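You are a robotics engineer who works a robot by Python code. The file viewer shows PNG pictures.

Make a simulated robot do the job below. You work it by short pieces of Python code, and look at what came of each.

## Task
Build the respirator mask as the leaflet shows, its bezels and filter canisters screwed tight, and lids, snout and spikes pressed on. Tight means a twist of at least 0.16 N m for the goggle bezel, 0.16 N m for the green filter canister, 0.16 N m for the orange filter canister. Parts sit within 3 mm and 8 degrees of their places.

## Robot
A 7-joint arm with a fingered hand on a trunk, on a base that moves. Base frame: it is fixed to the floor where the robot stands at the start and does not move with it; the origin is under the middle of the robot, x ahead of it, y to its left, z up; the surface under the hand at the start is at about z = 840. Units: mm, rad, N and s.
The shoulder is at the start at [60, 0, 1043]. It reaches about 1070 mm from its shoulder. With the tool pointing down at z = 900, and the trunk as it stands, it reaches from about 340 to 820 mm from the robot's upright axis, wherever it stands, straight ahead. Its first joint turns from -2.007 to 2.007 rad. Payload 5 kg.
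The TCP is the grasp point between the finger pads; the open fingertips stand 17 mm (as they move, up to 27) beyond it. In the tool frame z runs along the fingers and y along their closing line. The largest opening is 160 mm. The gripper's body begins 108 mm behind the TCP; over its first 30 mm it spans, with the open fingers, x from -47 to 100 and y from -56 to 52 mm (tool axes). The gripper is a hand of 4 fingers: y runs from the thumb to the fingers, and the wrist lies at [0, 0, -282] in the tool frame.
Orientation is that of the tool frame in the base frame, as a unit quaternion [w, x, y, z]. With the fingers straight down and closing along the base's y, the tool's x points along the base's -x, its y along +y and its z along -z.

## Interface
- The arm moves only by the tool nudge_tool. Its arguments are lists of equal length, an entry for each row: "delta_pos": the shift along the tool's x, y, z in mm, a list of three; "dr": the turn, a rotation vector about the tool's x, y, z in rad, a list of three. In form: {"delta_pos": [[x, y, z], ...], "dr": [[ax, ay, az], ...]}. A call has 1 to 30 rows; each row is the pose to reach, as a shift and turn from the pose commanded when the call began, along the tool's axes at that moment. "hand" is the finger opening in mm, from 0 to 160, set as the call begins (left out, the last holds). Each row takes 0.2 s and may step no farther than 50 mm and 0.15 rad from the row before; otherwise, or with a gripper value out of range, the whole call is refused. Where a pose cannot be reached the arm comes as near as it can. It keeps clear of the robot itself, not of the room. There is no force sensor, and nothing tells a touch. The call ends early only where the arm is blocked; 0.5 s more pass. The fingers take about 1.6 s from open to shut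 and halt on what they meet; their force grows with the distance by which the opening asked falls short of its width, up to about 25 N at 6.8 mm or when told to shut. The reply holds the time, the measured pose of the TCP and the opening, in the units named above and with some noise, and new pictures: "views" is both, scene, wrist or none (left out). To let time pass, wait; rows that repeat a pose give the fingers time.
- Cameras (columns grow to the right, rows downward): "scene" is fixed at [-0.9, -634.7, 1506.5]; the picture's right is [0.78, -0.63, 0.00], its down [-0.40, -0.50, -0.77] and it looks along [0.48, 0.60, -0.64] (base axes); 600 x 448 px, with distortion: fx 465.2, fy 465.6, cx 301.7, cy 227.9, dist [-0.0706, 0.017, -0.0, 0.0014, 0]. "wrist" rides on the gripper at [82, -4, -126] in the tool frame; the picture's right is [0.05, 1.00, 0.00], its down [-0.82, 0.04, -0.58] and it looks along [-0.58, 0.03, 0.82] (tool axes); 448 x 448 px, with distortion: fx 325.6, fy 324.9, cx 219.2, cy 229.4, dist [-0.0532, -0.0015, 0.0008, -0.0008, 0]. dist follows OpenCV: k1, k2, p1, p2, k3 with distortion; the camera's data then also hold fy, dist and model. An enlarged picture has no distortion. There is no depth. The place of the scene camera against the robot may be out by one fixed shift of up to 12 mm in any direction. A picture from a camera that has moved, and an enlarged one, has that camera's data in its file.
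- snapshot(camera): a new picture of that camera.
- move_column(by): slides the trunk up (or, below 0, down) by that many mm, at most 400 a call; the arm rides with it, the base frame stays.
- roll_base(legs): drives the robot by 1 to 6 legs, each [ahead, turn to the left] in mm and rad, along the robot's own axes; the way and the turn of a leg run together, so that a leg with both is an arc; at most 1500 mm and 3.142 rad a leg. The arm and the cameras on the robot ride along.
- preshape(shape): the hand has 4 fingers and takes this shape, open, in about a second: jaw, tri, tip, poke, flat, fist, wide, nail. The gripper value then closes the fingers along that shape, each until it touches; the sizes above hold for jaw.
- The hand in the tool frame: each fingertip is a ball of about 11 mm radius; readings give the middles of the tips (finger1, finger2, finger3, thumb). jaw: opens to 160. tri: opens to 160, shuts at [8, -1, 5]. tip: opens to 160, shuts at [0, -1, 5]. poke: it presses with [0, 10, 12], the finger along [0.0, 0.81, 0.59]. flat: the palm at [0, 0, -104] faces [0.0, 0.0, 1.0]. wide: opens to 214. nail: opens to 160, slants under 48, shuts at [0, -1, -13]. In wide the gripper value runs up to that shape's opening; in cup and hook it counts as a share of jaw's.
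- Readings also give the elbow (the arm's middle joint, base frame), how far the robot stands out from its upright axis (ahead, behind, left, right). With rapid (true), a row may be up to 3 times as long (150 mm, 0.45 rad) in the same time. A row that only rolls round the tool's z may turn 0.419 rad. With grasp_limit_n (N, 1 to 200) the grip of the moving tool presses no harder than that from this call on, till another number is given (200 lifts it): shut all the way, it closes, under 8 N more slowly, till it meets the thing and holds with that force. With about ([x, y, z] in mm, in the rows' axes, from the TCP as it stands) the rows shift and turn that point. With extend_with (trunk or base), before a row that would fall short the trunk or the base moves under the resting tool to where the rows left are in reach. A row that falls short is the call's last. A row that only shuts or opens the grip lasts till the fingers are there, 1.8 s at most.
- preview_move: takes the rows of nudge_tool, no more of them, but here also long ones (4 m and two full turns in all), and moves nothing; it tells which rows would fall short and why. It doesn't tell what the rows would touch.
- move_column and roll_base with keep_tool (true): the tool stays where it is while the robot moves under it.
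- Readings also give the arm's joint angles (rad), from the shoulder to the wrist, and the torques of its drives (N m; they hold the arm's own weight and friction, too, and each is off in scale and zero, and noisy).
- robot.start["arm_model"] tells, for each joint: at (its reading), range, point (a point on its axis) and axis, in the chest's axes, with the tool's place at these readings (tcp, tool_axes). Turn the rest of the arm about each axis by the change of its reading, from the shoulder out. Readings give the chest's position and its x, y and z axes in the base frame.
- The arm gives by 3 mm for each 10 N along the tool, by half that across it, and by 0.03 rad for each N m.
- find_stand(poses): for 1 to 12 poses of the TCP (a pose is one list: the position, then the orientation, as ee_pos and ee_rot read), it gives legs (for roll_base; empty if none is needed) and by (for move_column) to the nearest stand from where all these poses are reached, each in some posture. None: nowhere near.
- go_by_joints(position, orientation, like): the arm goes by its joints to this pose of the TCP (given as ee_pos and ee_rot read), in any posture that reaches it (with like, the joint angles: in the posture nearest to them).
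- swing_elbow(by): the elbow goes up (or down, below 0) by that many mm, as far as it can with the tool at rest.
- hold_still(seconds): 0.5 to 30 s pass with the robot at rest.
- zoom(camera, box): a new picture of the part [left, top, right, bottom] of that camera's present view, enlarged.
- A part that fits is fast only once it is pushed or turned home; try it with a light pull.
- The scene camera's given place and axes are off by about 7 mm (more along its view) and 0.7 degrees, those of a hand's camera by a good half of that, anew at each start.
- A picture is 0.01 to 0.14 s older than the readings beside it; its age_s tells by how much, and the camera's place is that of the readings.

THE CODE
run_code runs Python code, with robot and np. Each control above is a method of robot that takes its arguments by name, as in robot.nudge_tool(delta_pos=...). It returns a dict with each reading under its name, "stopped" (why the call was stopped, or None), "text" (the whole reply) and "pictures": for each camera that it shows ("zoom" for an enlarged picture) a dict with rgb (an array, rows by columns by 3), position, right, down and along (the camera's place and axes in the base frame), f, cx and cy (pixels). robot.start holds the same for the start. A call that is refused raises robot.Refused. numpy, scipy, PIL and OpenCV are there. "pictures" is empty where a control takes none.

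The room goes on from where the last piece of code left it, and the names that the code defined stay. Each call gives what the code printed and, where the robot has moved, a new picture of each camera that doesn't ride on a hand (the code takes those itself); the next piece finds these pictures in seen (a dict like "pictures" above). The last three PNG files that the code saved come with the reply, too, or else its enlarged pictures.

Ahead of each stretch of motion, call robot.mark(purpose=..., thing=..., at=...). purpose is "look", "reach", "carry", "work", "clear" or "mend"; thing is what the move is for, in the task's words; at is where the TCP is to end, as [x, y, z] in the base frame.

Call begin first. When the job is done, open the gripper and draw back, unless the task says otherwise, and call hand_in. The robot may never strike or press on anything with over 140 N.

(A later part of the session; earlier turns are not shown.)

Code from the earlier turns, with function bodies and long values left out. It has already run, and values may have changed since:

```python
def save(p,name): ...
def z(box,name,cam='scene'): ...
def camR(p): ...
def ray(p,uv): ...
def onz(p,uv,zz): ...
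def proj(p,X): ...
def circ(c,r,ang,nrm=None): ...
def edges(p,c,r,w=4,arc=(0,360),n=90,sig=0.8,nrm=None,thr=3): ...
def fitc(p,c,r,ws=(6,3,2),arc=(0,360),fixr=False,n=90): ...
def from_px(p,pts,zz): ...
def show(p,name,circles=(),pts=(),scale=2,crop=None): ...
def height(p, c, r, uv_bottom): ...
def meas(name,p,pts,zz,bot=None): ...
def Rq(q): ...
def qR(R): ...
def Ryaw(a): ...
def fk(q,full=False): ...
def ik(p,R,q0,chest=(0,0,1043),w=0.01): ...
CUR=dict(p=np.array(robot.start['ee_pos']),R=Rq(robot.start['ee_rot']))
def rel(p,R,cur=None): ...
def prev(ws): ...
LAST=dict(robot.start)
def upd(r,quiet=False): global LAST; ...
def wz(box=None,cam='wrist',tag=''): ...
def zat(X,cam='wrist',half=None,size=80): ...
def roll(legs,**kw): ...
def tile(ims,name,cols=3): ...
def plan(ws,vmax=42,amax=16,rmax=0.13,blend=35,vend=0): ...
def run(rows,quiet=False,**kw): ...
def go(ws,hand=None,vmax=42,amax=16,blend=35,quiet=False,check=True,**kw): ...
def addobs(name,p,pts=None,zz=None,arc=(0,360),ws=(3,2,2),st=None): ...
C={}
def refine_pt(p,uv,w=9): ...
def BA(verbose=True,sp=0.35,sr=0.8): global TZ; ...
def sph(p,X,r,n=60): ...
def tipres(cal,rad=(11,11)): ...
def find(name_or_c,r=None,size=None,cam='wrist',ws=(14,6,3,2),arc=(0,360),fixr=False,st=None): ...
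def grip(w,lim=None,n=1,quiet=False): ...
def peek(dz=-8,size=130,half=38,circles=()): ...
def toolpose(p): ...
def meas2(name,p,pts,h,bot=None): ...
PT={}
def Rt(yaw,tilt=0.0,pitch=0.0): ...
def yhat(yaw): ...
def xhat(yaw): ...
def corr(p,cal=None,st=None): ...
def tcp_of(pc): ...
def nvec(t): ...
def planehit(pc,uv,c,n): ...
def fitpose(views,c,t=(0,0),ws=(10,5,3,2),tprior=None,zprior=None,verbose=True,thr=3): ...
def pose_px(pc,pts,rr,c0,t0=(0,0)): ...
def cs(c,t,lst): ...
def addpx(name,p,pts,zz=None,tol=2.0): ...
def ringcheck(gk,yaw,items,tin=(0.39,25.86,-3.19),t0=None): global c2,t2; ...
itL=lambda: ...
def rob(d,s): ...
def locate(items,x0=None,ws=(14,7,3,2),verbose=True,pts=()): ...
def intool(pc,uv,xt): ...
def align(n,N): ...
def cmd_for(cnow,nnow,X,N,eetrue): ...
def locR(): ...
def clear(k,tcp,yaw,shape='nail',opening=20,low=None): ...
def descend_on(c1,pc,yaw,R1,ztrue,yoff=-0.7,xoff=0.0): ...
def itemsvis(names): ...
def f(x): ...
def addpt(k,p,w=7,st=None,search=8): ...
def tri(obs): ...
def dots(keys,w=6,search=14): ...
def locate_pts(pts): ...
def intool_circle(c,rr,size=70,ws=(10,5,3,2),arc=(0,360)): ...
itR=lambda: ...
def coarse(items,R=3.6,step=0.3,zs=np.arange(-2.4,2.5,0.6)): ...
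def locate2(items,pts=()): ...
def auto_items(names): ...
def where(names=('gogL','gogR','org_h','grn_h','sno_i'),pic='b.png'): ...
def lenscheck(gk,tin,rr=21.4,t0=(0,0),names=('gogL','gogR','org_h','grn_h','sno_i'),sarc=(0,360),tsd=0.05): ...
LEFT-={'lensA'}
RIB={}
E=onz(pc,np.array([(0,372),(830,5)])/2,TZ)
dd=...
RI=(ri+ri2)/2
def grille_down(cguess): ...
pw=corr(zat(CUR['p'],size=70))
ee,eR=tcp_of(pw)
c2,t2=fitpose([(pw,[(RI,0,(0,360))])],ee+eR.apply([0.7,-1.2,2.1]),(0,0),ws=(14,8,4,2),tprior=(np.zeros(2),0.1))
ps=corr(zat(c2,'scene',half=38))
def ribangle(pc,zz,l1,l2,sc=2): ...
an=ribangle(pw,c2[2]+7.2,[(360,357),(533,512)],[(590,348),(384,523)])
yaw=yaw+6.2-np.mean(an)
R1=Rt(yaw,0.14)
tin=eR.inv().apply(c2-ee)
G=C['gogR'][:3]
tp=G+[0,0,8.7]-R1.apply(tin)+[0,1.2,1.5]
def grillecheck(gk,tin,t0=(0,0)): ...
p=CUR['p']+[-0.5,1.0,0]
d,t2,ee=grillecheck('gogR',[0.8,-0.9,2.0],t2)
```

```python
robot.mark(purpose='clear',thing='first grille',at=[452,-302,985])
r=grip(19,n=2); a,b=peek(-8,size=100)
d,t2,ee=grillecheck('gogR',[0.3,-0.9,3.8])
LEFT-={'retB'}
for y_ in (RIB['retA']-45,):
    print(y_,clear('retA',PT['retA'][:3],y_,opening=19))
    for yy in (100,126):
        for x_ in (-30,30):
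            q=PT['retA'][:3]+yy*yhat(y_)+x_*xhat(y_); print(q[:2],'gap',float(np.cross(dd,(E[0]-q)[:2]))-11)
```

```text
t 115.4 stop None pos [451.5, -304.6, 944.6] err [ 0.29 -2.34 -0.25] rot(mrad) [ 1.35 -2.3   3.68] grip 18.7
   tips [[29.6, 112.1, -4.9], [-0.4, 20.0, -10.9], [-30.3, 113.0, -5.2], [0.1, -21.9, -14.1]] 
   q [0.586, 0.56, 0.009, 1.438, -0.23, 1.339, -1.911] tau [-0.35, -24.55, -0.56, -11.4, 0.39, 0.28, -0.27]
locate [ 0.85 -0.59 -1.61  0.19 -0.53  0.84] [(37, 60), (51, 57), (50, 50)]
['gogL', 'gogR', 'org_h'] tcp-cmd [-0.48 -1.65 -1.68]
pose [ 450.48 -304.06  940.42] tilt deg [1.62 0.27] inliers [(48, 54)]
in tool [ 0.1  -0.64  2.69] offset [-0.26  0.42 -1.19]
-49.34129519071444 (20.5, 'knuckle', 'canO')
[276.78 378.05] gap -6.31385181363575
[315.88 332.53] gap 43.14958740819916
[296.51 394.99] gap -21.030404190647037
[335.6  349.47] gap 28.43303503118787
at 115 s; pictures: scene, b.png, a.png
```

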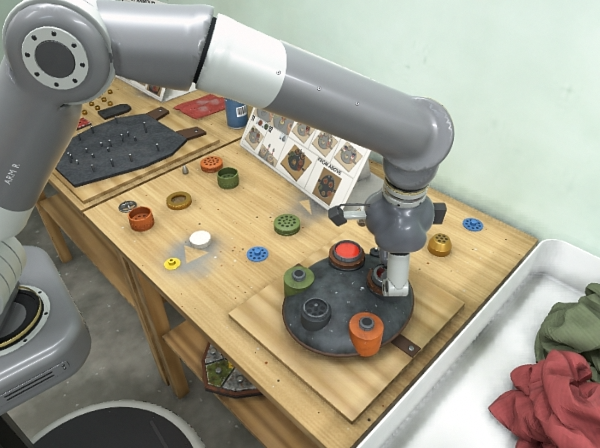

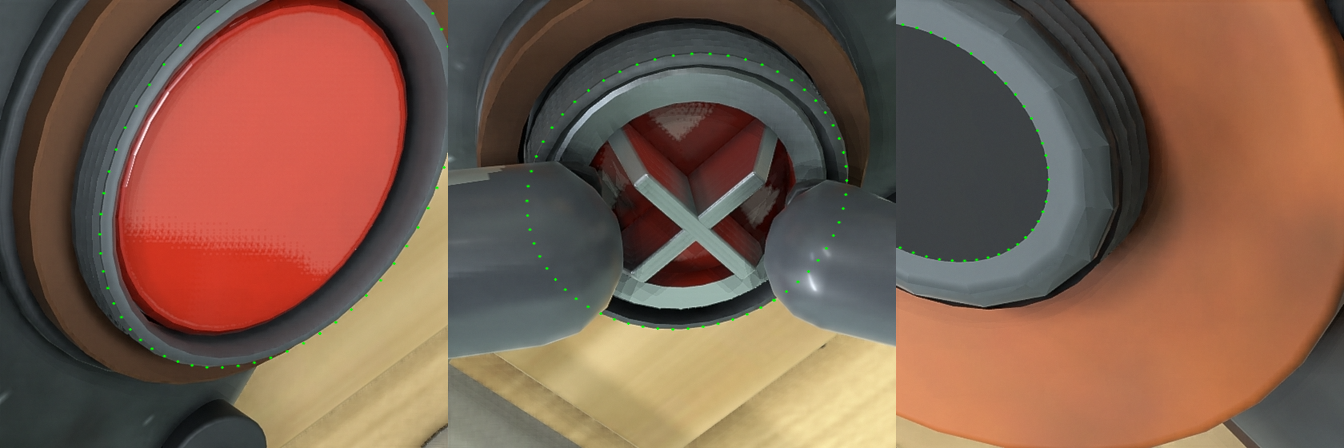

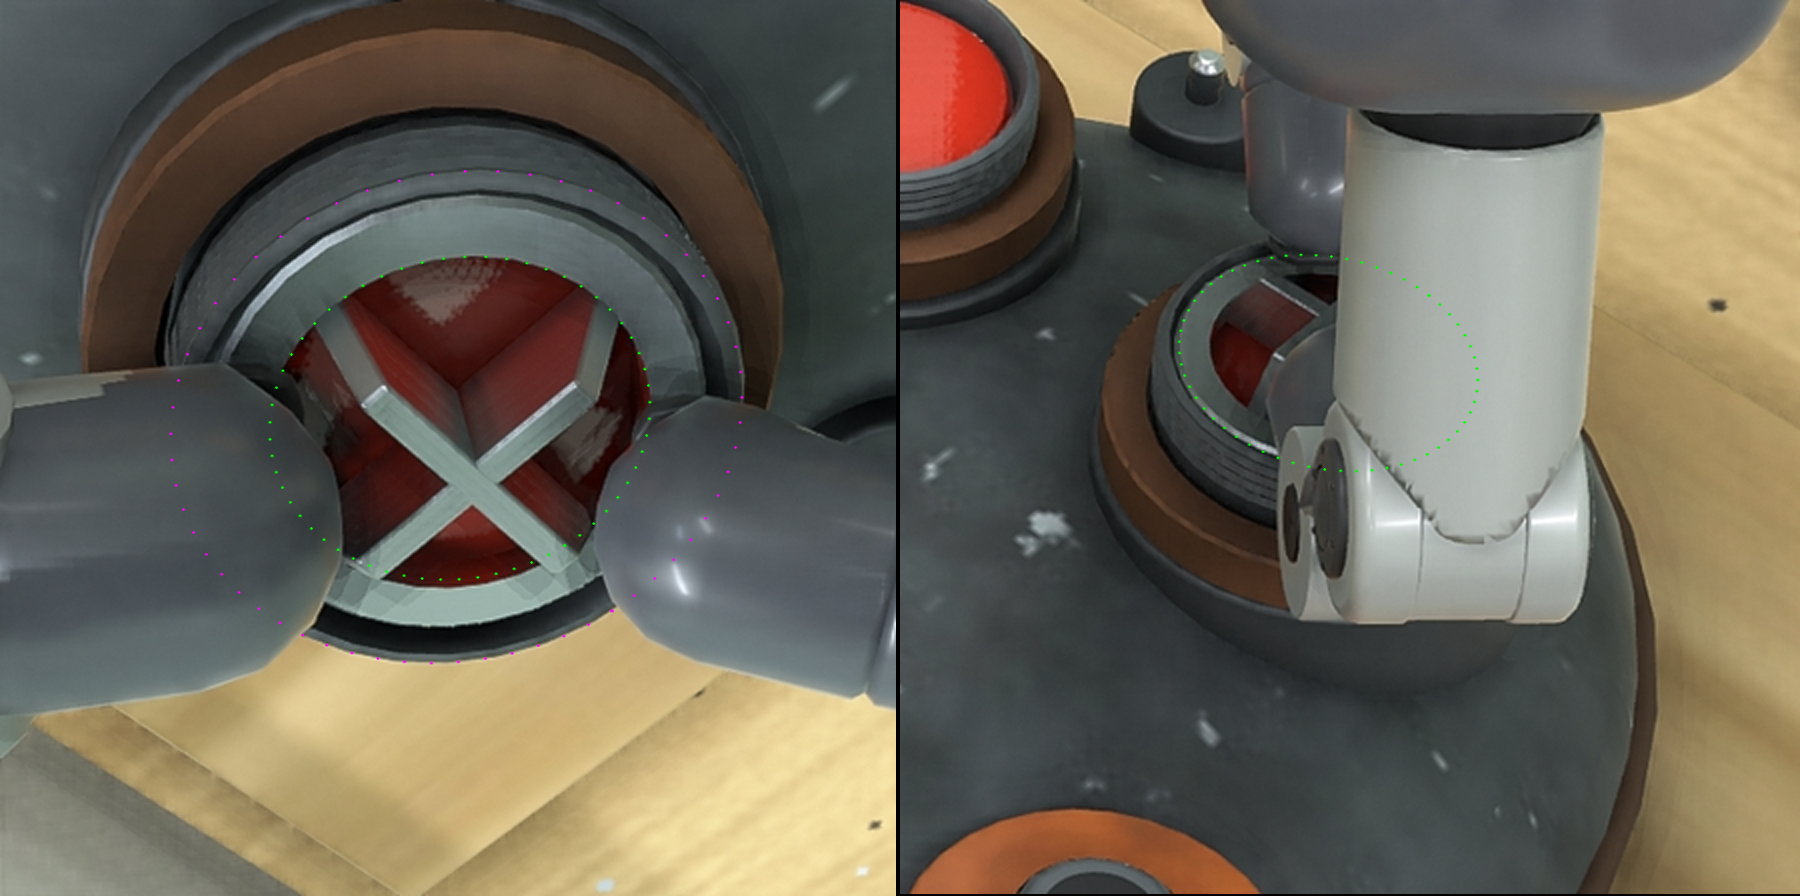

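```python
yaw=RIB['retA']-45; R1=Rt(yaw,0.14); cl=PT['retA'][:3].copy()+[-1,0.3,0.3]
tp=cl+0.5*yhat(yaw)+[0,1.2,0]; tp[2]=866
robot.mark(purpose='reach',thing='second grille',at=[float(tp[0]),float(tp[1]),846])
p=CUR['p']
r=go([([p[0],p[1],970],CUR['R']),([p[0]-25,p[1]+60,992],CUR['R']),([tp[0]+15,tp[1]-45,945],R1),([tp[0],tp[1],905],R1),(tp,R1)],blend=35,grasp_limit_n=200)
c1,r1,pc=find(cl,RI,size=80,ws=(20,10,4,2),fixr=True)
show(pc,'a.png',[(c1,r1)],[c1+[0,0,7.2]])
ps=corr(zat(C['gogR'][:3],'scene',half=38)); show(ps,'c.png',scale=1.5)
```

```text
t 120.0 stop None pos [216.9, 291.7, 867.6] err [-2.95 -0.26  1.6 ] rot(mrad) [5.33 0.11 1.4 ] grip 19.0
   tips [[30.2, 124.5, -14.9], [-0.4, 20.0, -10.9], [-30.8, 124.2, -14.4], [0.1, -22.9, -13.3]] 
   q [-0.141, 0.188, 0.665, 2.285, -0.4, 0.67, 0.091] tau [-0.16, -12.82, 0.58, -9.21, 0.11, -0.15, -0.27]
found [220.03 291.1  843.81] D 32.83 n 86 res 0.06
at 120 s; pictures: scene, a.png, c.png
```

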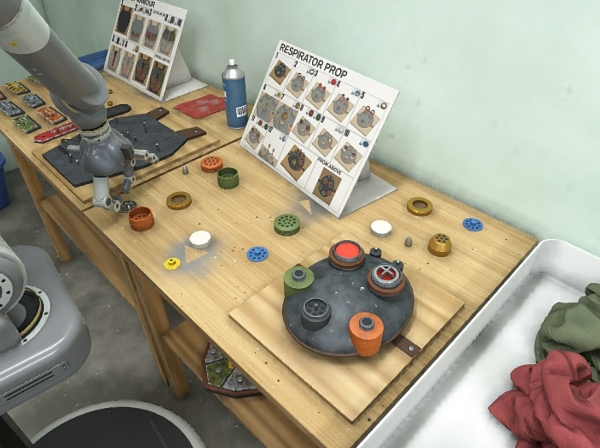

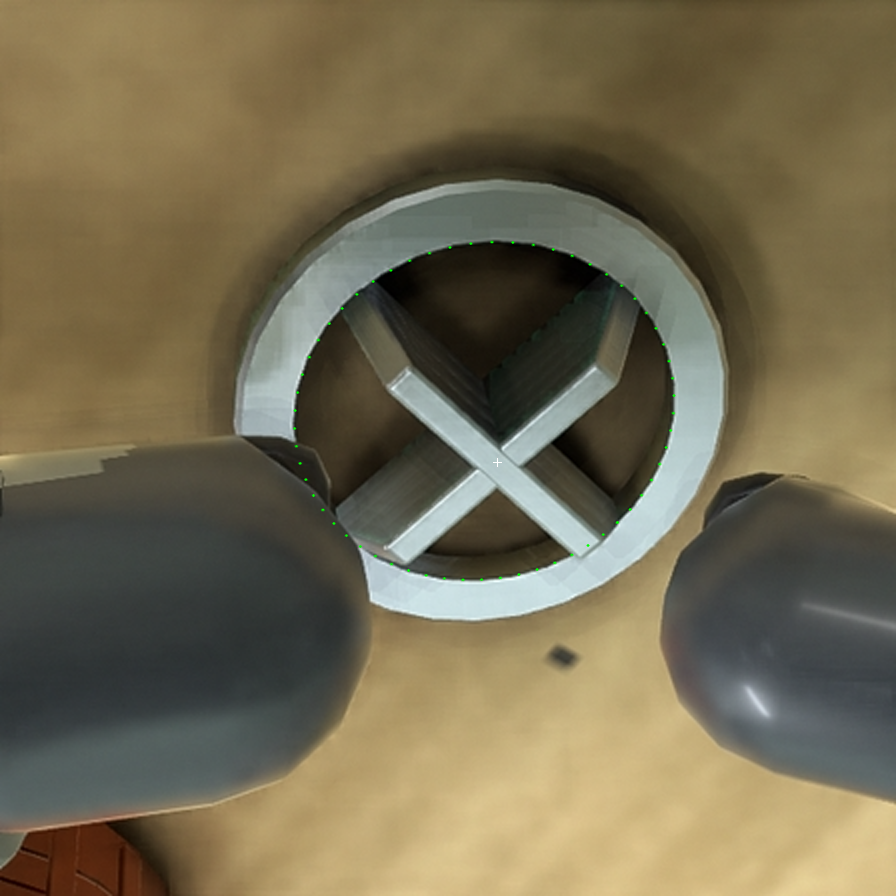

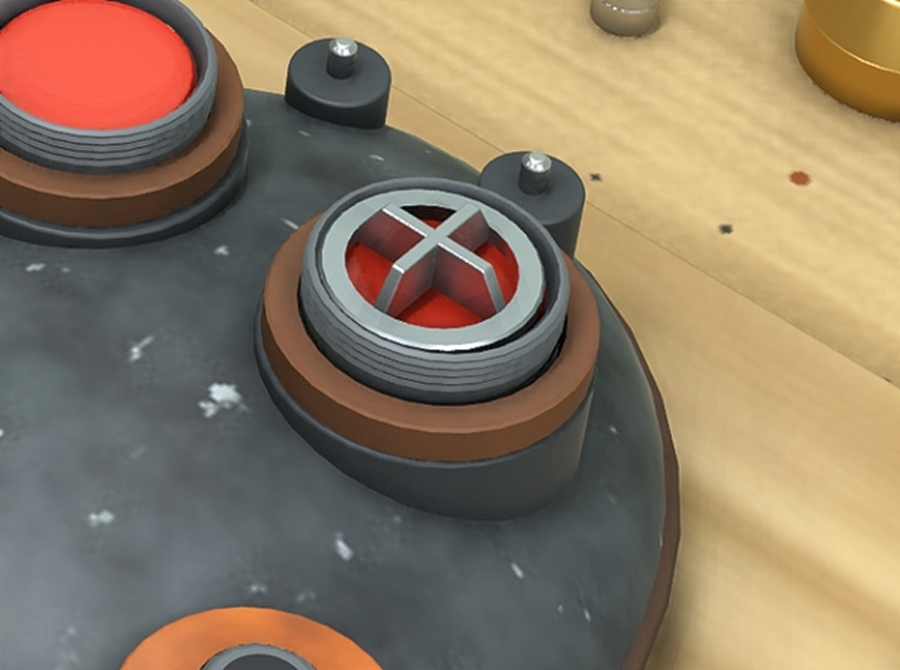

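```python
print('right grille ribs',ribangle(ps,C['gogR'][2]+6.3,[(385,207),(490,268)],[(472,205),(397,268)],1.5))
t,pw,c2=grille_down(c1)
if 1.0<t[2]<3.4 and abs(t[0])<2.5:
    r=grip(0,5,n=5)
    robot.mark(purpose='carry',thing='second grille',at=[441,-218,943])
    p=CUR['p'].copy()
    r=run([(p+[0,0,h],R1) for h in (4,10,18)])
    pw=corr(zat(CUR['p'],size=70)); ee,eR=tcp_of(pw)
    c2,t2=fitpose([(pw,[(RI,0,(0,360))])],ee+eR.apply([0.7,-1.2,2.1]),(0,0),ws=(14,8,4,2),tprior=(np.zeros(2),0.1))
    print('in tool',eR.inv().apply(c2-ee))
    show(pw,'a.png',cs(c2,t2,[(RI,0),(21.2,0)]),scale=2)
```

```text
right grille ribs [np.float64(8.269812108722334), np.float64(6.508144479314296)]
pose [219.8  291.24 844.34] tilt deg [-0.01 -0.08] inliers [(78, 86)]
in tool [-2.85 -2.52 22.13]
shift [  2.73  -1.36 -19.77]
t 121.2 stop None pos [222.0, 291.0, 845.6] err [-0.57  0.4  -0.63] rot(mrad) [5.33 0.11 1.4 ] grip 19.1
   tips [[30.2, 124.5, -14.9], [-0.4, 20.0, -10.9], [-30.8, 124.2, -14.4], [0.1, -22.9, -13.3]] 
   q [-0.169, 0.244, 0.628, 2.292, -0.452, 0.613, 0.154] tau [-0.74, -12.73, 1.09, -8.41, -0.02, -0.28, -0.15]
pose [220.34 291.03 843.32] tilt deg [ 0.03 -0.02] inliers [(69, 70)]
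in tool [ 2.35 -2.83  0.76]
at 121 s; pictures: scene, b.png
```

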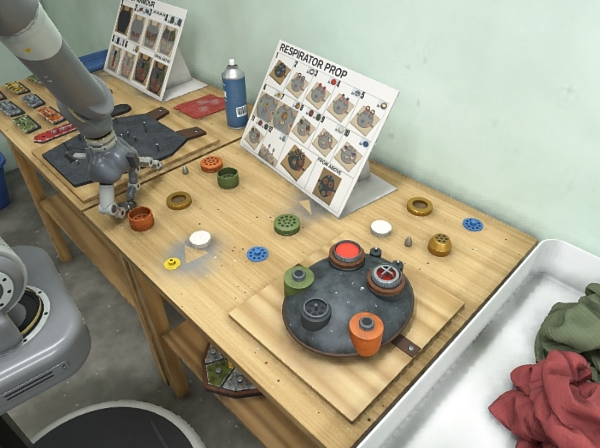

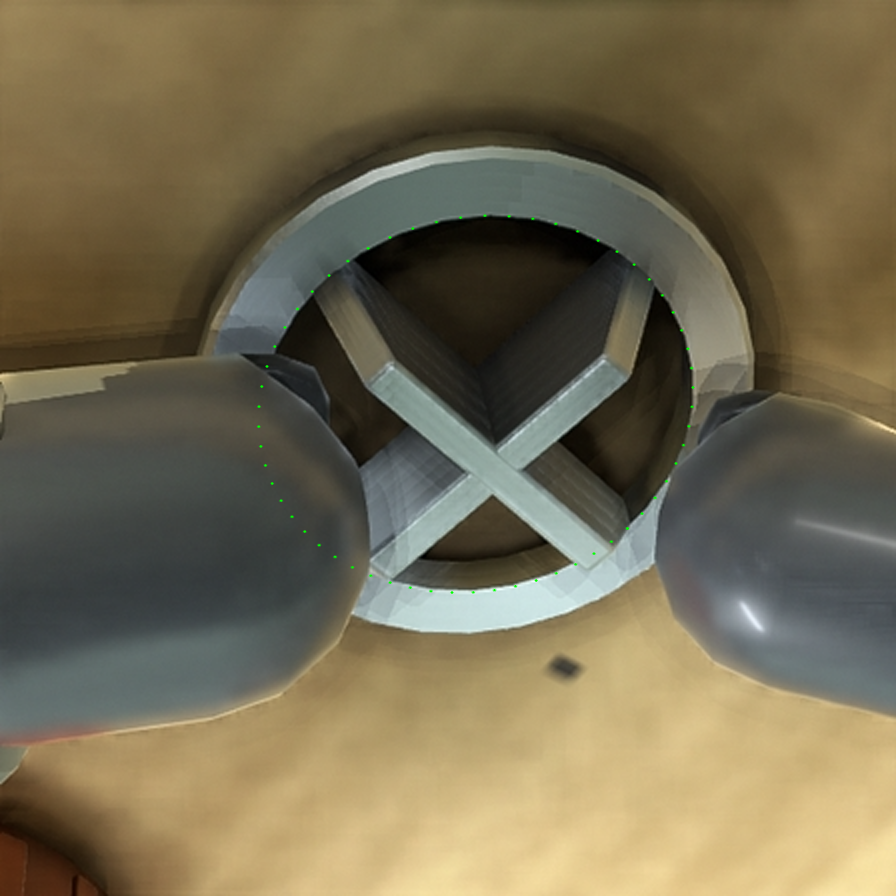

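```python
p=CUR['p']+R1.apply([1.6,-1.0,-1.0])
r=run([(p,R1)]*7,hand=0,grasp_limit_n=5)
robot.mark(purpose='carry',thing='second grille',at=[441,-218,943])
r=run([(p+[0,0,h],R1) for h in (0,4,10,18)])
pw=corr(zat(CUR['p'],size=70)); ee,eR=tcp_of(pw)
c2,t2=fitpose([(pw,[(RI,0,(0,360))])],ee+eR.apply([0.7,-1.2,2.1]),(0,0),ws=(14,8,4,2),tprior=(np.zeros(2),0.1))
print('in tool',eR.inv().apply(c2-ee))
show(pw,'a.png',cs(c2,t2,[(RI,0),(21.2,0)]),scale=2)
```

```text
t 122.8 stop None pos [220.0, 291.0, 847.0] err [-0.67 -0.08 -0.08] rot(mrad) [5.33 0.11 1.4 ] grip 8.6
   tips [[30.2, 103.8, -0.6], [-0.4, 14.6, -11.3], [-30.0, 103.3, 0.9], [0.0, -18.7, -14.2]] 
   q [-0.171, 0.239, 0.632, 2.293, -0.449, 0.614, 0.155] tau [0.53, -13.12, 1.1, -8.64, -0.01, -0.21, -0.25]
t 124.0 stop None pos [219.6, 289.6, 864.5] err [-1.07 -1.48 -0.58] rot(mrad) [ 7.09 -0.85  3.27] grip 8.1
   tips [[30.1, 101.6, 2.2], [0.3, 13.8, -10.9], [-30.7, 99.8, 1.8], [0.2, -18.4, -13.3]] 
   q [-0.14, 0.195, 0.656, 2.286, -0.403, 0.66, 0.087] tau [-0.05, -11.69, 1.07, -9.53, 0.09, -0.07, -0.19]
pose [218.15 289.79 861.47] tilt deg [ 3.54 -3.67] inliers [(49, 49)]
in tool [ 1.07 -1.52  1.54]
at 124 s; pictures: scene, a.png
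```

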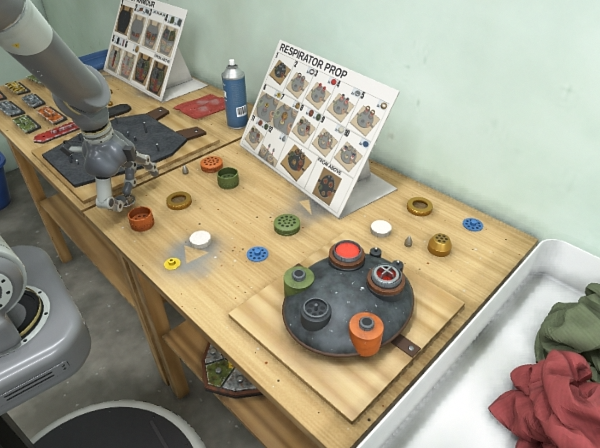

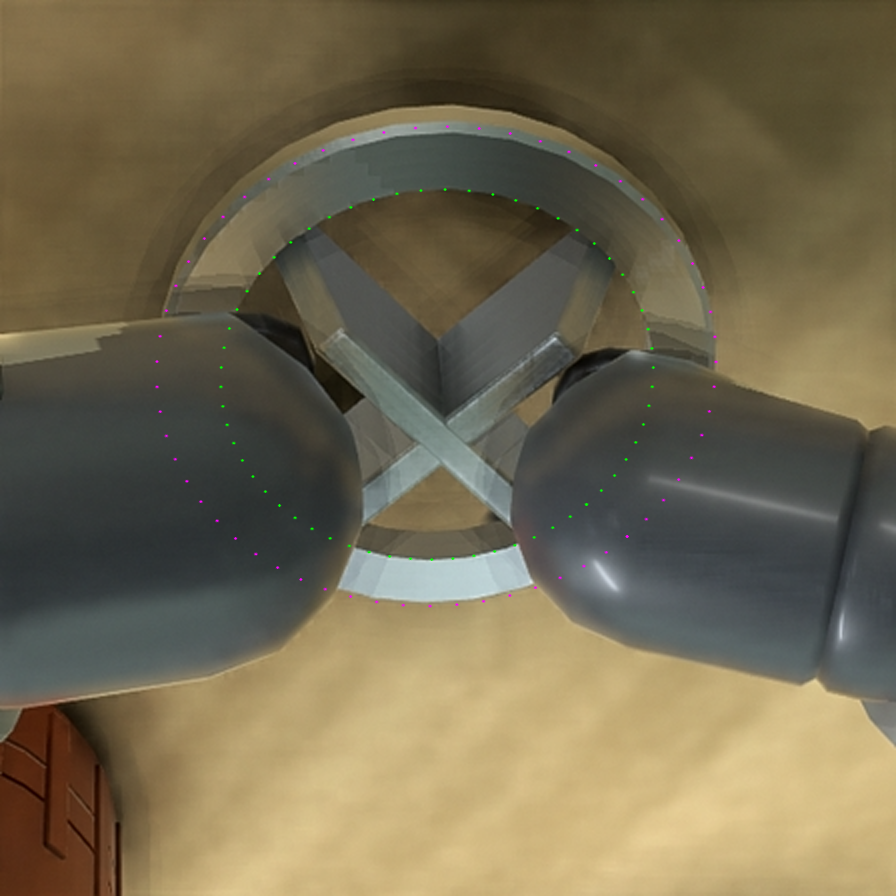

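```python
an=ribangle(pw,c2[2]+7.2,[(337,340),(512,507)],[(562,347),(365,510)]); print(an)
yaw=yaw+6.2-np.mean(an); R1=Rt(yaw,0.06); tin=eR.inv().apply(c2-ee); G=C['gogL'][:3]; print(yaw)
tp=G+[0,0,8.7]-R1.apply(tin)+[0,1.5,1.2]
p=CUR['p']
r=go([([p[0]+12,p[1]-25,940],CUR['R']),([tp[0]-55,tp[1]+110,980],R1),([tp[0],tp[1],975],R1),(tp,R1)],vmax=40,amax=10,blend=45)
d,t2,ee=grillecheck('gogL',tin)
```

```text
[np.float64(-6.776749889090752), np.float64(-4.386992285055626)]
-37.55942410364125
t 128.2 stop None pos [444.0, -218.5, 950.1] err [ 0.84 -1.44 -3.04] rot(mrad) [-2.85  0.26 -0.67] grip 7.1
   tips [[30.1, 101.6, 2.2], [0.3, 13.8, -10.9], [-30.7, 99.8, 1.8], [0.2, -18.4, -13.3]] 
   q [0.536, 0.45, 0.154, 1.599, -0.367, 1.272, -1.66] tau [-0.38, -23.1, -0.01, -11.06, 0.33, 0.19, -0.27]
locate [-0.22  0.   -0.12 -1.02 -0.58  0.29] [(34, 52), (25, 45)]
['gogL', 'gogR'] tcp-cmd [ 1.41 -1.45 -3.65]
pose [ 443.25 -219.14  946.93] tilt deg [-0.69  0.02] inliers [(57, 58)]
in tool [ 0.66 -1.45  2.47] offset [ 1.81 -0.11  5.32]
at 128 s; pictures: scene, b.png, a.png
```

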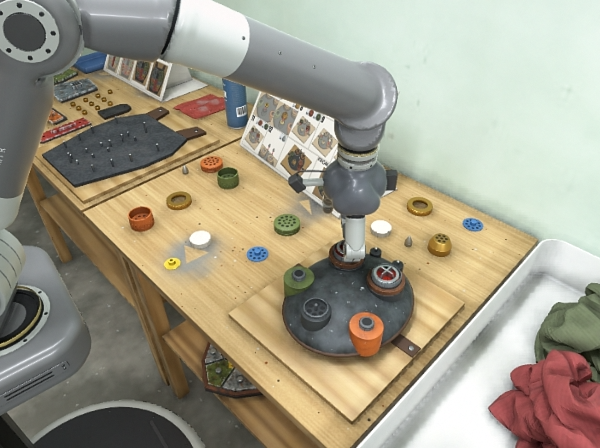

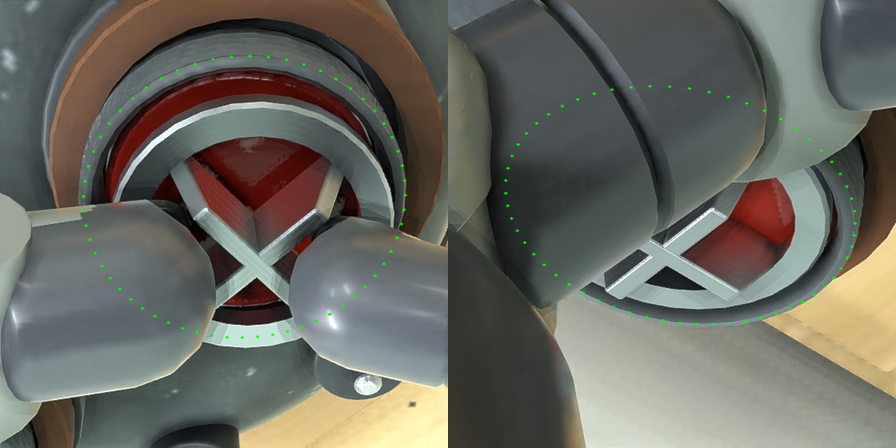

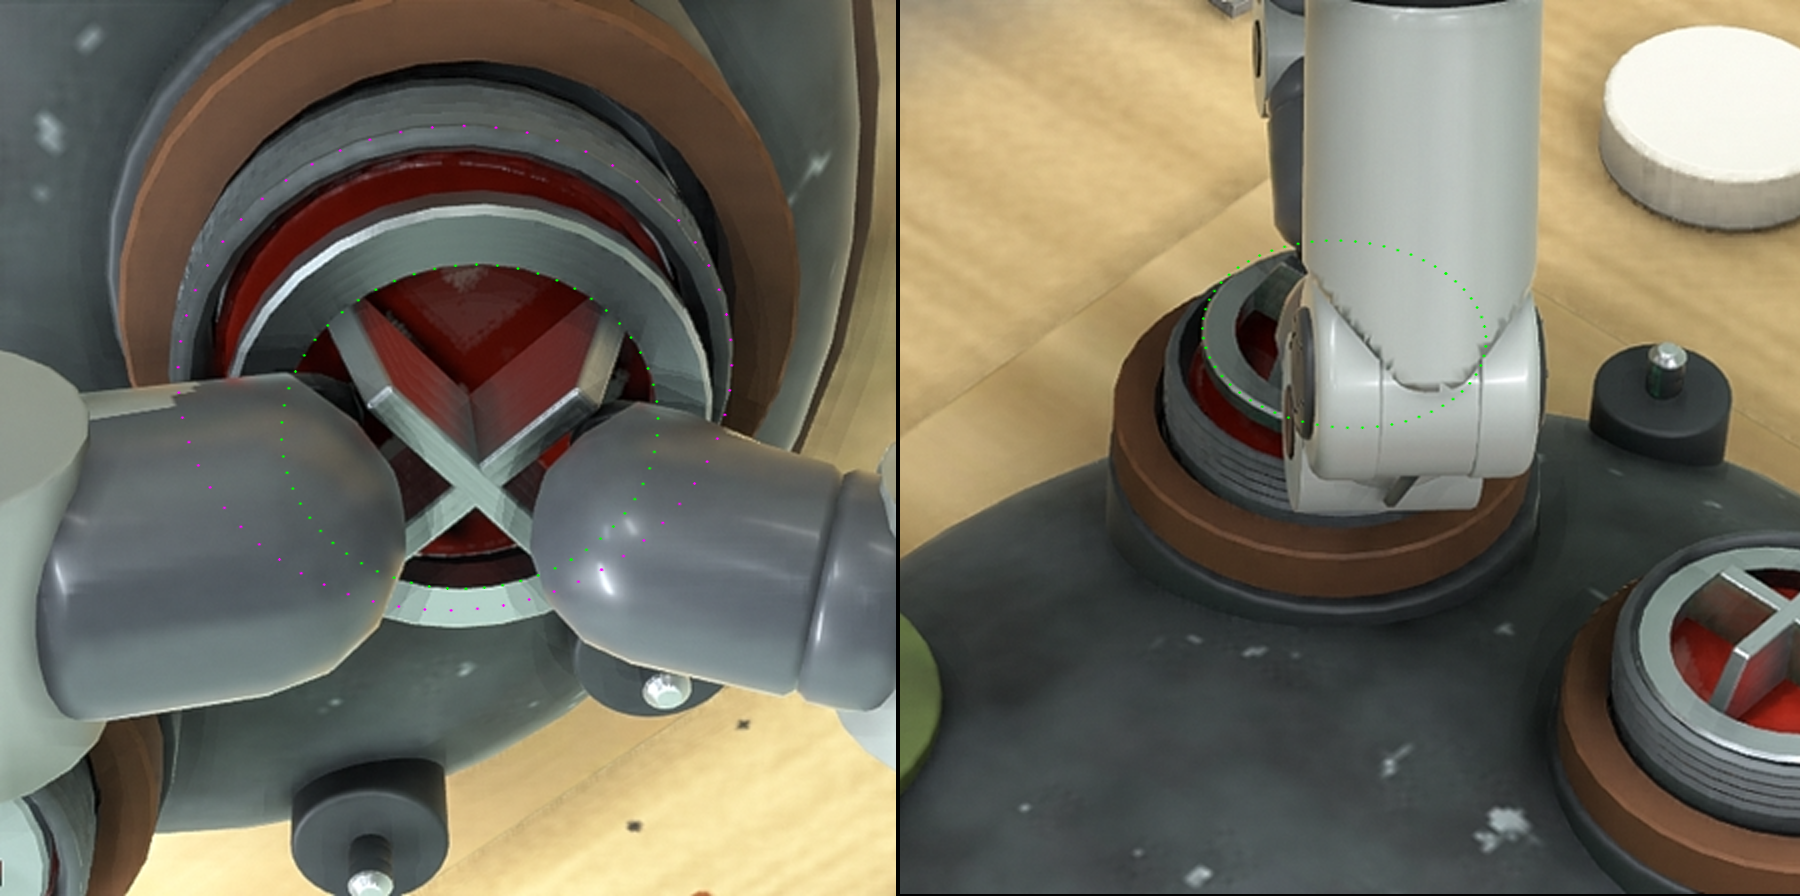

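```python
p=CUR['p']+[-1.4,0.1,0]
r=run([(p+[0,0,h],R1) for h in (-0.3,-2.5,-4.6,-5.6)])
d,t2,ee=grillecheck('gogL',[0.66,-1.45,2.5],t2)
if np.linalg.norm(d[:2])<1.6 and d[2]<1.5:
    robot.mark(purpose='clear',thing='second grille',at=[442,-217,985])
    r=grip(19,n=2); a,b=peek(-8,size=100)
```

```text
t 129.3 stop None pos [441.4, -218.0, 946.9] err [-0.36 -1.04 -0.64] rot(mrad) [-2.85  0.26 -0.67] grip 7.1
   tips [[30.1, 101.6, 2.2], [0.3, 13.8, -10.9], [-30.7, 99.8, 1.8], [0.2, -18.4, -13.3]] 
   q [0.538, 0.445, 0.154, 1.613, -0.361, 1.26, -1.656] tau [-0.1, -22.87, 0.52, -10.85, 0.37, 0.18, -0.14]
locate [-0.26 -0.01 -0.24 -1.4  -0.29  0.9 ] [(48, 54), (30, 53)]
['gogL', 'gogR'] tcp-cmd [ 0.22 -0.42 -0.94]
pose [ 440.68 -218.01  944.04] tilt deg [-0.67 -0.05] inliers [(57, 60)]
in tool [ 0.66 -1.43  2.48] offset [-0.76  1.03  2.43]
at 129 s; pictures: scene, b.png, a.png
```

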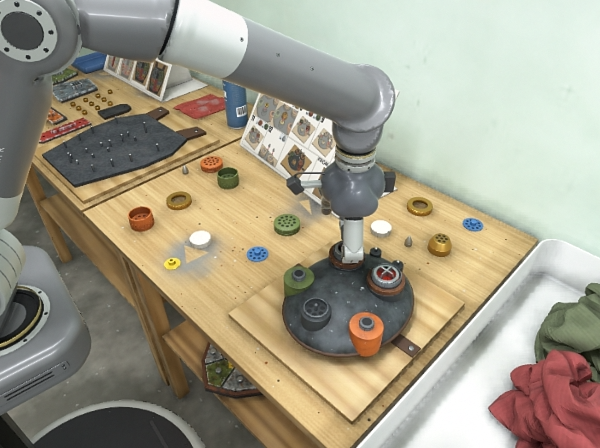

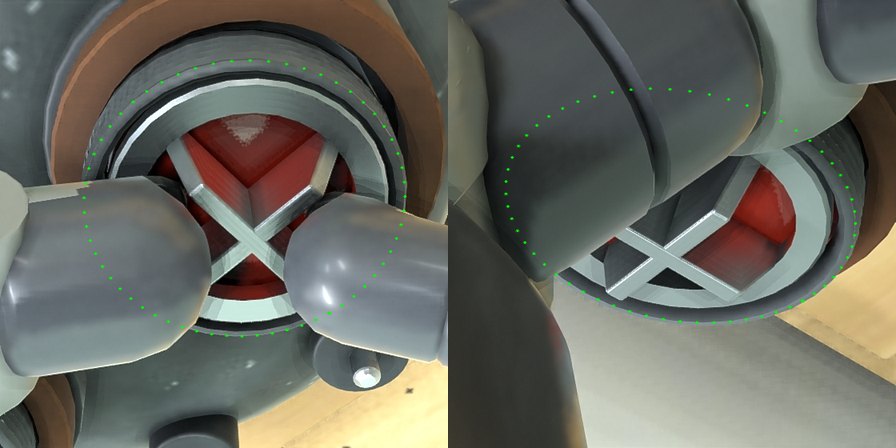

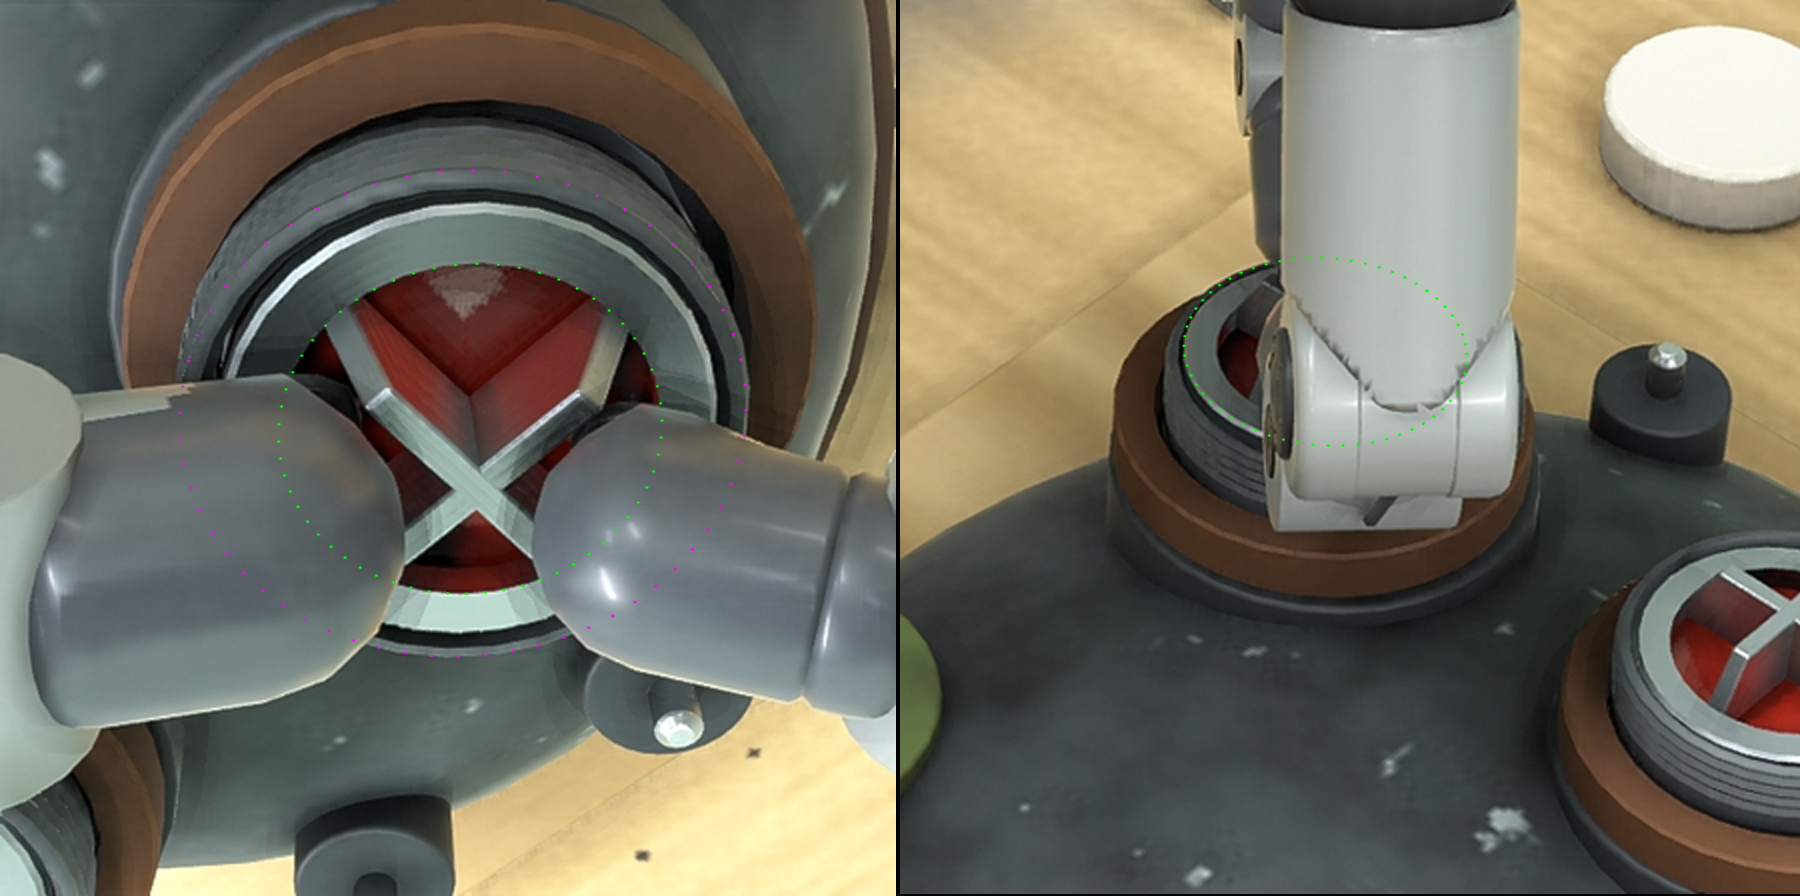

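```python
p=CUR['p']+[0.5,-0.6,-2.2]
r=run([(p,R1)])
robot.mark(purpose='clear',thing='second grille',at=[442,-217,985])
r=grip(19,n=2); a,b=peek(-8,size=100)
LEFT-={'retA'}
for y_ in range(-150,100,15):
    print(y_,clear('bezA',PT['bezA'][:3],y_,shape='tip',opening=72,low=17))
```

```text
t 129.8 stop None pos [443.2, -218.1, 945.4] err [ 0.94 -0.54  0.06] rot(mrad) [-2.85  0.26 -0.67] grip 7.1
   tips [[30.1, 101.6, 2.2], [0.3, 13.8, -10.9], [-30.7, 99.8, 1.8], [0.2, -18.4, -13.3]] 
   q [0.538, 0.45, 0.154, 1.609, -0.361, 1.257, -1.656] tau [-0.01, -21.45, 0.36, -10.91, 0.21, 0.12, -0.21]
t 131.5 stop None pos [442.8, -218.5, 943.9] err [ 0.54 -0.94 -1.44] rot(mrad) [-2.85  0.26 -0.67] grip 19.6
   tips [[29.8, 123.8, -14.2], [-0.2, 20.1, -11.8], [-30.1, 123.5, -13.8], [-0.2, -23.9, -14.7]] 
   q [0.538, 0.452, 0.154, 1.611, -0.36, 1.255, -1.656] tau [-0.68, -22.72, 0.33, -11.81, 0.25, 0.2, -0.13]
-150 (53.4, 'spare', 'canG')
-135 (24.2, 'spare', 'canG')
-120 (-4.4, 'spare', 'canG')
-105 (-32.5, 'spare', 'canG')
-90 (-11.7, 'spare', 'canG')
-75 (-27.3, 'spare', 'canG')
-60 (4.7, 'spare', 'canG')
-45 (-12.2, 'spare', 'spikeA')
-30 (3.1, 'spare', 'spikeA')
-15 (-5.6, 'spare', 'spikeA')
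0 (25.7, 'spare', 'spikeA')
15 (54.6, 'spare', 'spikeA')
30 (60.7, 'tip', 'canO')
45 (38.7, 'spare', 'canO')
60 (11.8, 'spare', 'canO')
75 (-15.5, 'spare', 'canO')
90 (-26.9, 'spare', 'canO')
at 132 s; pictures: scene, a.png
```

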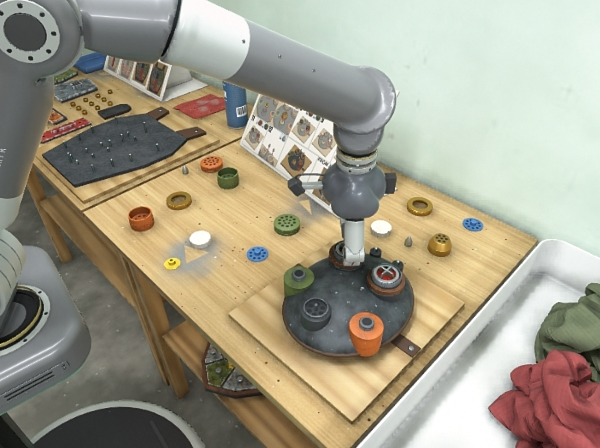

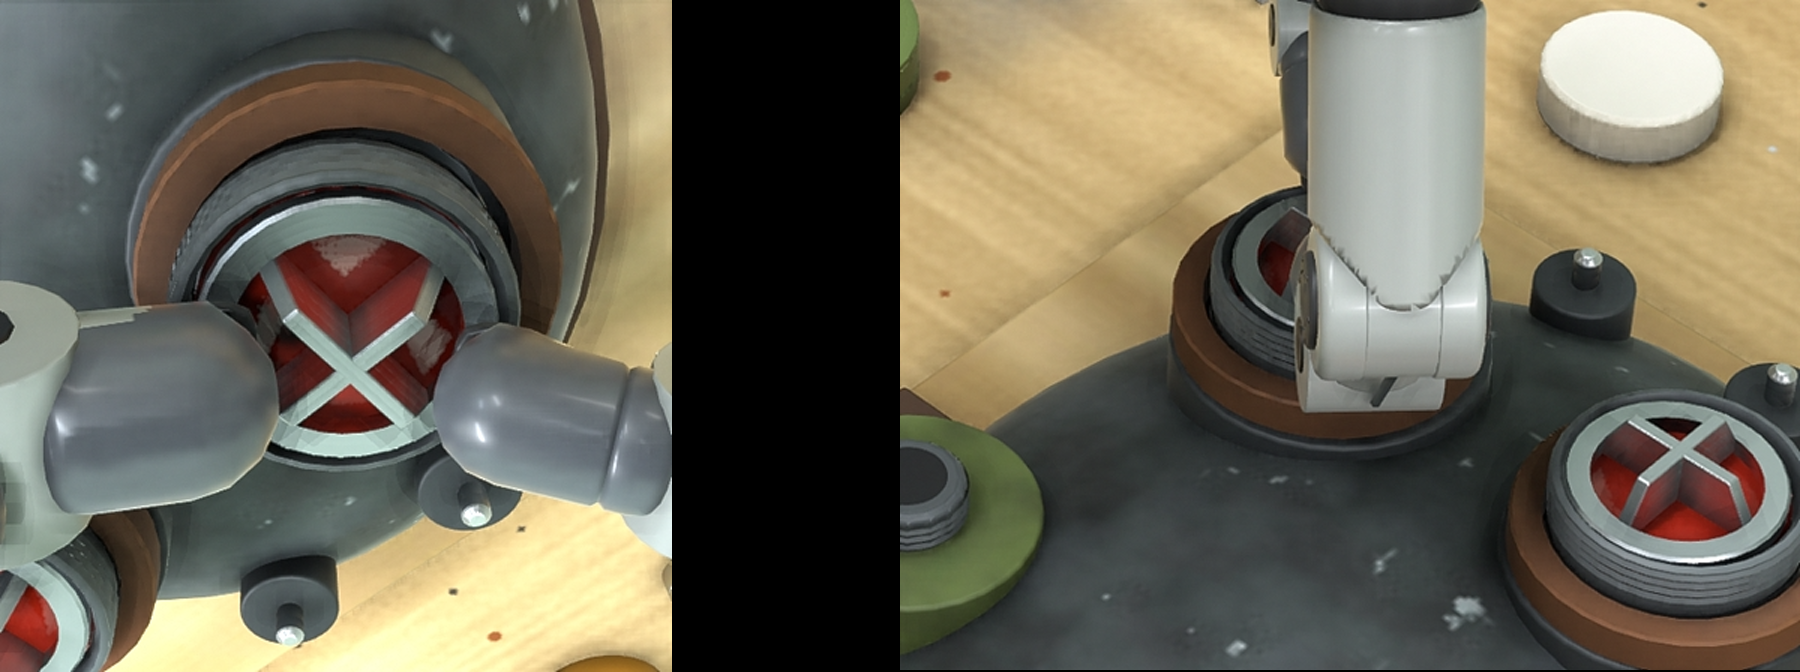

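```python
yaw=18; R1=Rt(yaw); cl=PT['bezA'][:3].copy()+[-0.5,0,0]
tp=cl+1.0*yhat(yaw)+[0,1.2,0]; tp[2]=882
robot.mark(purpose='reach',thing='first goggle bezel',at=[float(tp[0]),float(tp[1]),858])
p=CUR['p']
r=go([([p[0],p[1],972],CUR['R']),([p[0]-25,p[1]+90,1005],Rt(-22,0.02))],blend=25,grasp_limit_n=200)
ps=corr(zat(C['gogL'][:3]+[0,-40,0],'scene',half=45)); show(ps,'c.png',scale=1.5)
r=upd(robot.preshape(shape='jaw'))
r=go([([tp[0]+5,tp[1]-30,950],R1),([tp[0],tp[1],915],R1),(tp,R1)],hand=80,vmax=36,blend=35)
c1,r1,pc=find(cl,17.91,size=90,ws=(20,10,4,2),fixr=True)
show(pc,'a.png',[(c1,r1),(c1,29)])
```

```text
t 133.0 stop None pos [417.7, -129.0, 1005.3] err [ 0.44 -1.44  0.3 ] rot(mrad) [-5.19  2.84  1.74] grip 19.6
   tips [[29.9, 125.3, -15.0], [-0.2, 20.1, -11.8], [-30.0, 124.3, -14.9], [-0.2, -23.9, -14.7]] 
   q [0.452, 0.284, 0.23, 1.693, -0.445, 1.384, -1.789] tau [0.66, -18.49, 0.92, -11.95, 0.21, 0.21, -0.31]
t 133.9 stop None pos [417.7, -128.8, 1005.2] err [ 0.44 -1.24  0.2 ] rot(mrad) [-0.5   6.02 -0.18] grip 159.0
   tips [[29.2, 90.7, 6.0], [0.2, 85.0, 7.9], [-30.1, 91.5, 5.9], [-0.3, -88.9, 5.5]] 
   q [0.452, 0.286, 0.23, 1.691, -0.445, 1.386, -1.789] tau [0.17, -18.68, 0.22, -12.05, 0.19, 0.19, -0.28]
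t 137.4 stop None pos [324.6, 225.6, 882.5] err [ 2.09 -2.92  0.5 ] rot(mrad) [0.   0.   5.28] grip 79.7
   tips [[29.7, 50.9, 5.9], [0.6, 50.0, 6.1], [-29.4, 50.2, 6.3], [0.3, -53.2, 3.5]] 
   q [-0.042, 0.344, 0.529, 2.009, -0.492, 0.988, -1.452] tau [0.32, -16.79, 1.97, -9.7, 0.0, 0.23, -0.16]
found [324.57 226.51 853.63] D 35.82 n 89 res 0.02
at 137 s; pictures: scene, c.png, a.png
```

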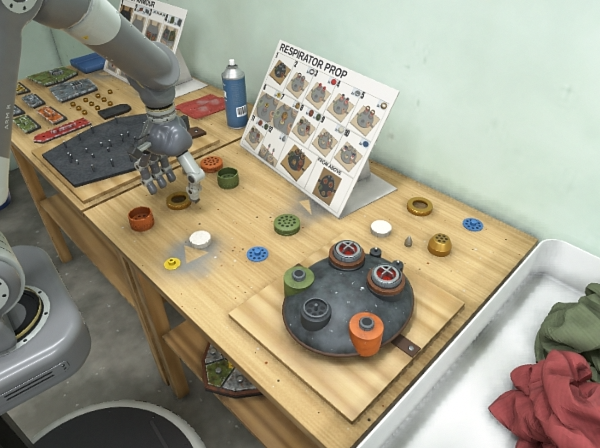

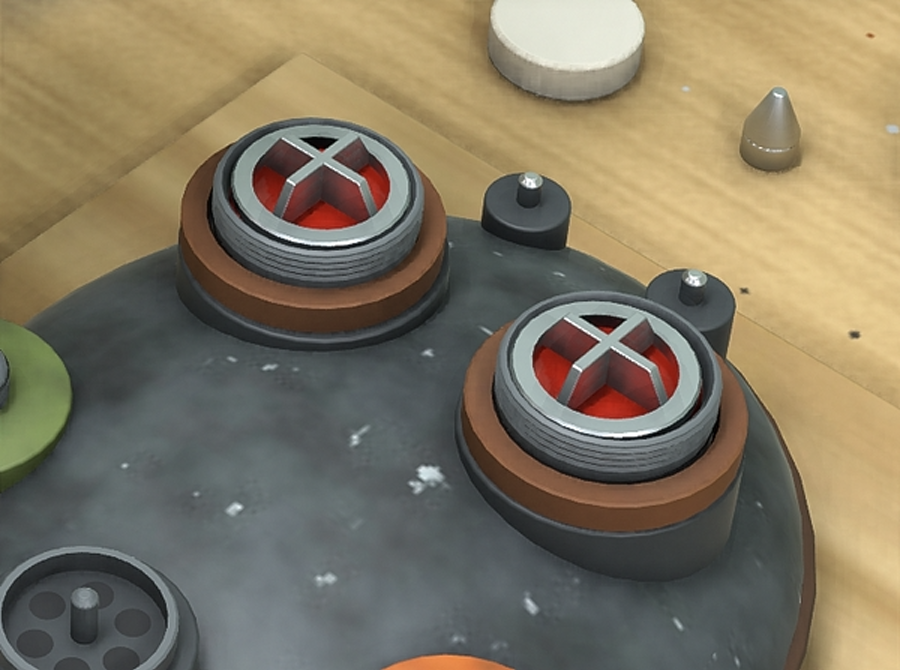

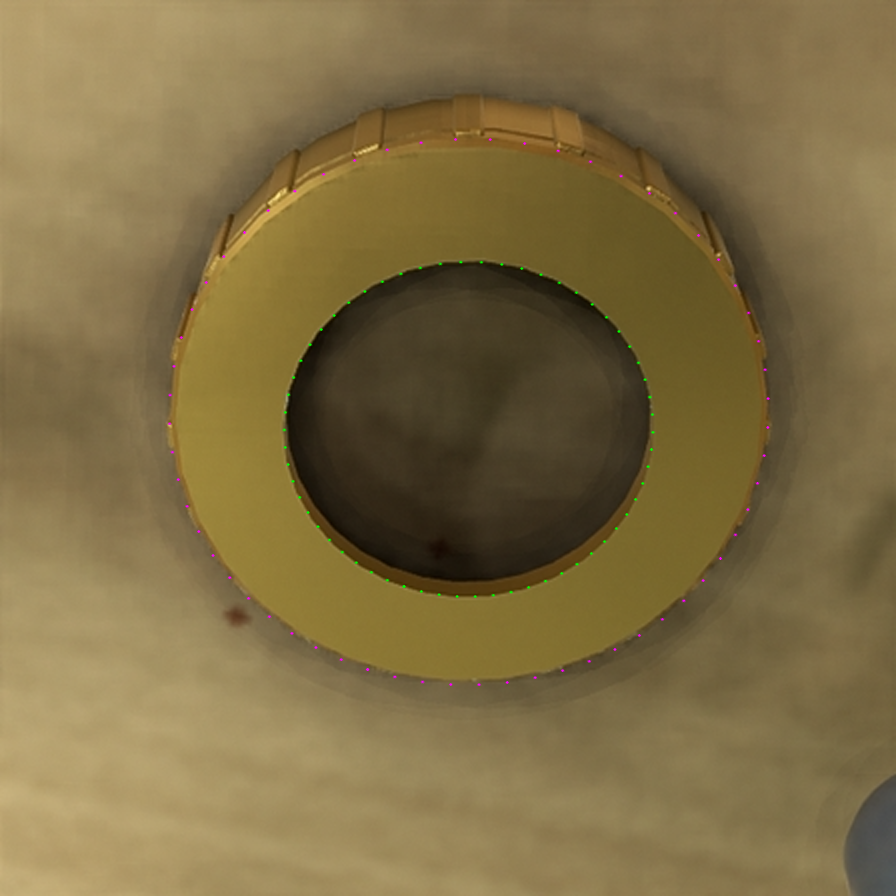

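```python
EM=np.array([0.1,-1.4,-0.9])
def enow():
    ee,_=tcp_of(corr(wz())); return 0.5*(ee-CUR['p'])+0.5*(np.array(LAST['ee_pos'])-CUR['p']+[0,0.3,-0.6])
def down_to(cguess,rr,want,R1,size=90,k=0.4,ws=(8,4,2),arc=(0,360)):
    t,pw,c2=intool_circle(cguess,rr,size=size,ws=ws,arc=arc); ee,eR=tcp_of(pw)
    d=c2-(ee+eR.apply(want)); d=d+k*(enow()-EM); print('shift',d)
    tp=CUR['p']+d; mid=CUR['p']+[d[0],d[1],0.45*d[2]]
    go([(mid,R1),(tp,R1)],vmax=9,amax=5,blend=4)
    return intool_circle(c2,rr,size=size,ws=(14,7,3,2),arc=arc)
t,pw,c2=down_to(c1,17.91,[0.8,-1,4.6],R1)
```

```text
pose [324.57 226.52 853.66] tilt deg [ 0.01 -0.06] inliers [(86, 88)]
in tool [ 2.29  0.46 28.14]
shift [ -0.6    0.62 -23.24]
t 138.4 stop None pos [323.2, 227.0, 859.5] err [ 1.28 -2.15  0.74] rot(mrad) [0.   0.   5.28] grip 79.7
   tips [[29.7, 50.9, 5.9], [0.6, 50.0, 6.1], [-29.4, 50.2, 6.3], [0.3, -53.2, 3.5]] 
   q [-0.059, 0.384, 0.515, 2.028, -0.504, 0.923, -1.403] tau [-0.36, -17.53, 2.29, -8.84, 0.18, 0.12, -0.14]
pose [323.4  226.25 853.54] tilt deg [ 0.04 -0.06] inliers [(86, 89)]
in tool [ 1.22 -0.79  4.25]
at 138 s; pictures: scene, 719_zoom.png, 724_zoom.png
```

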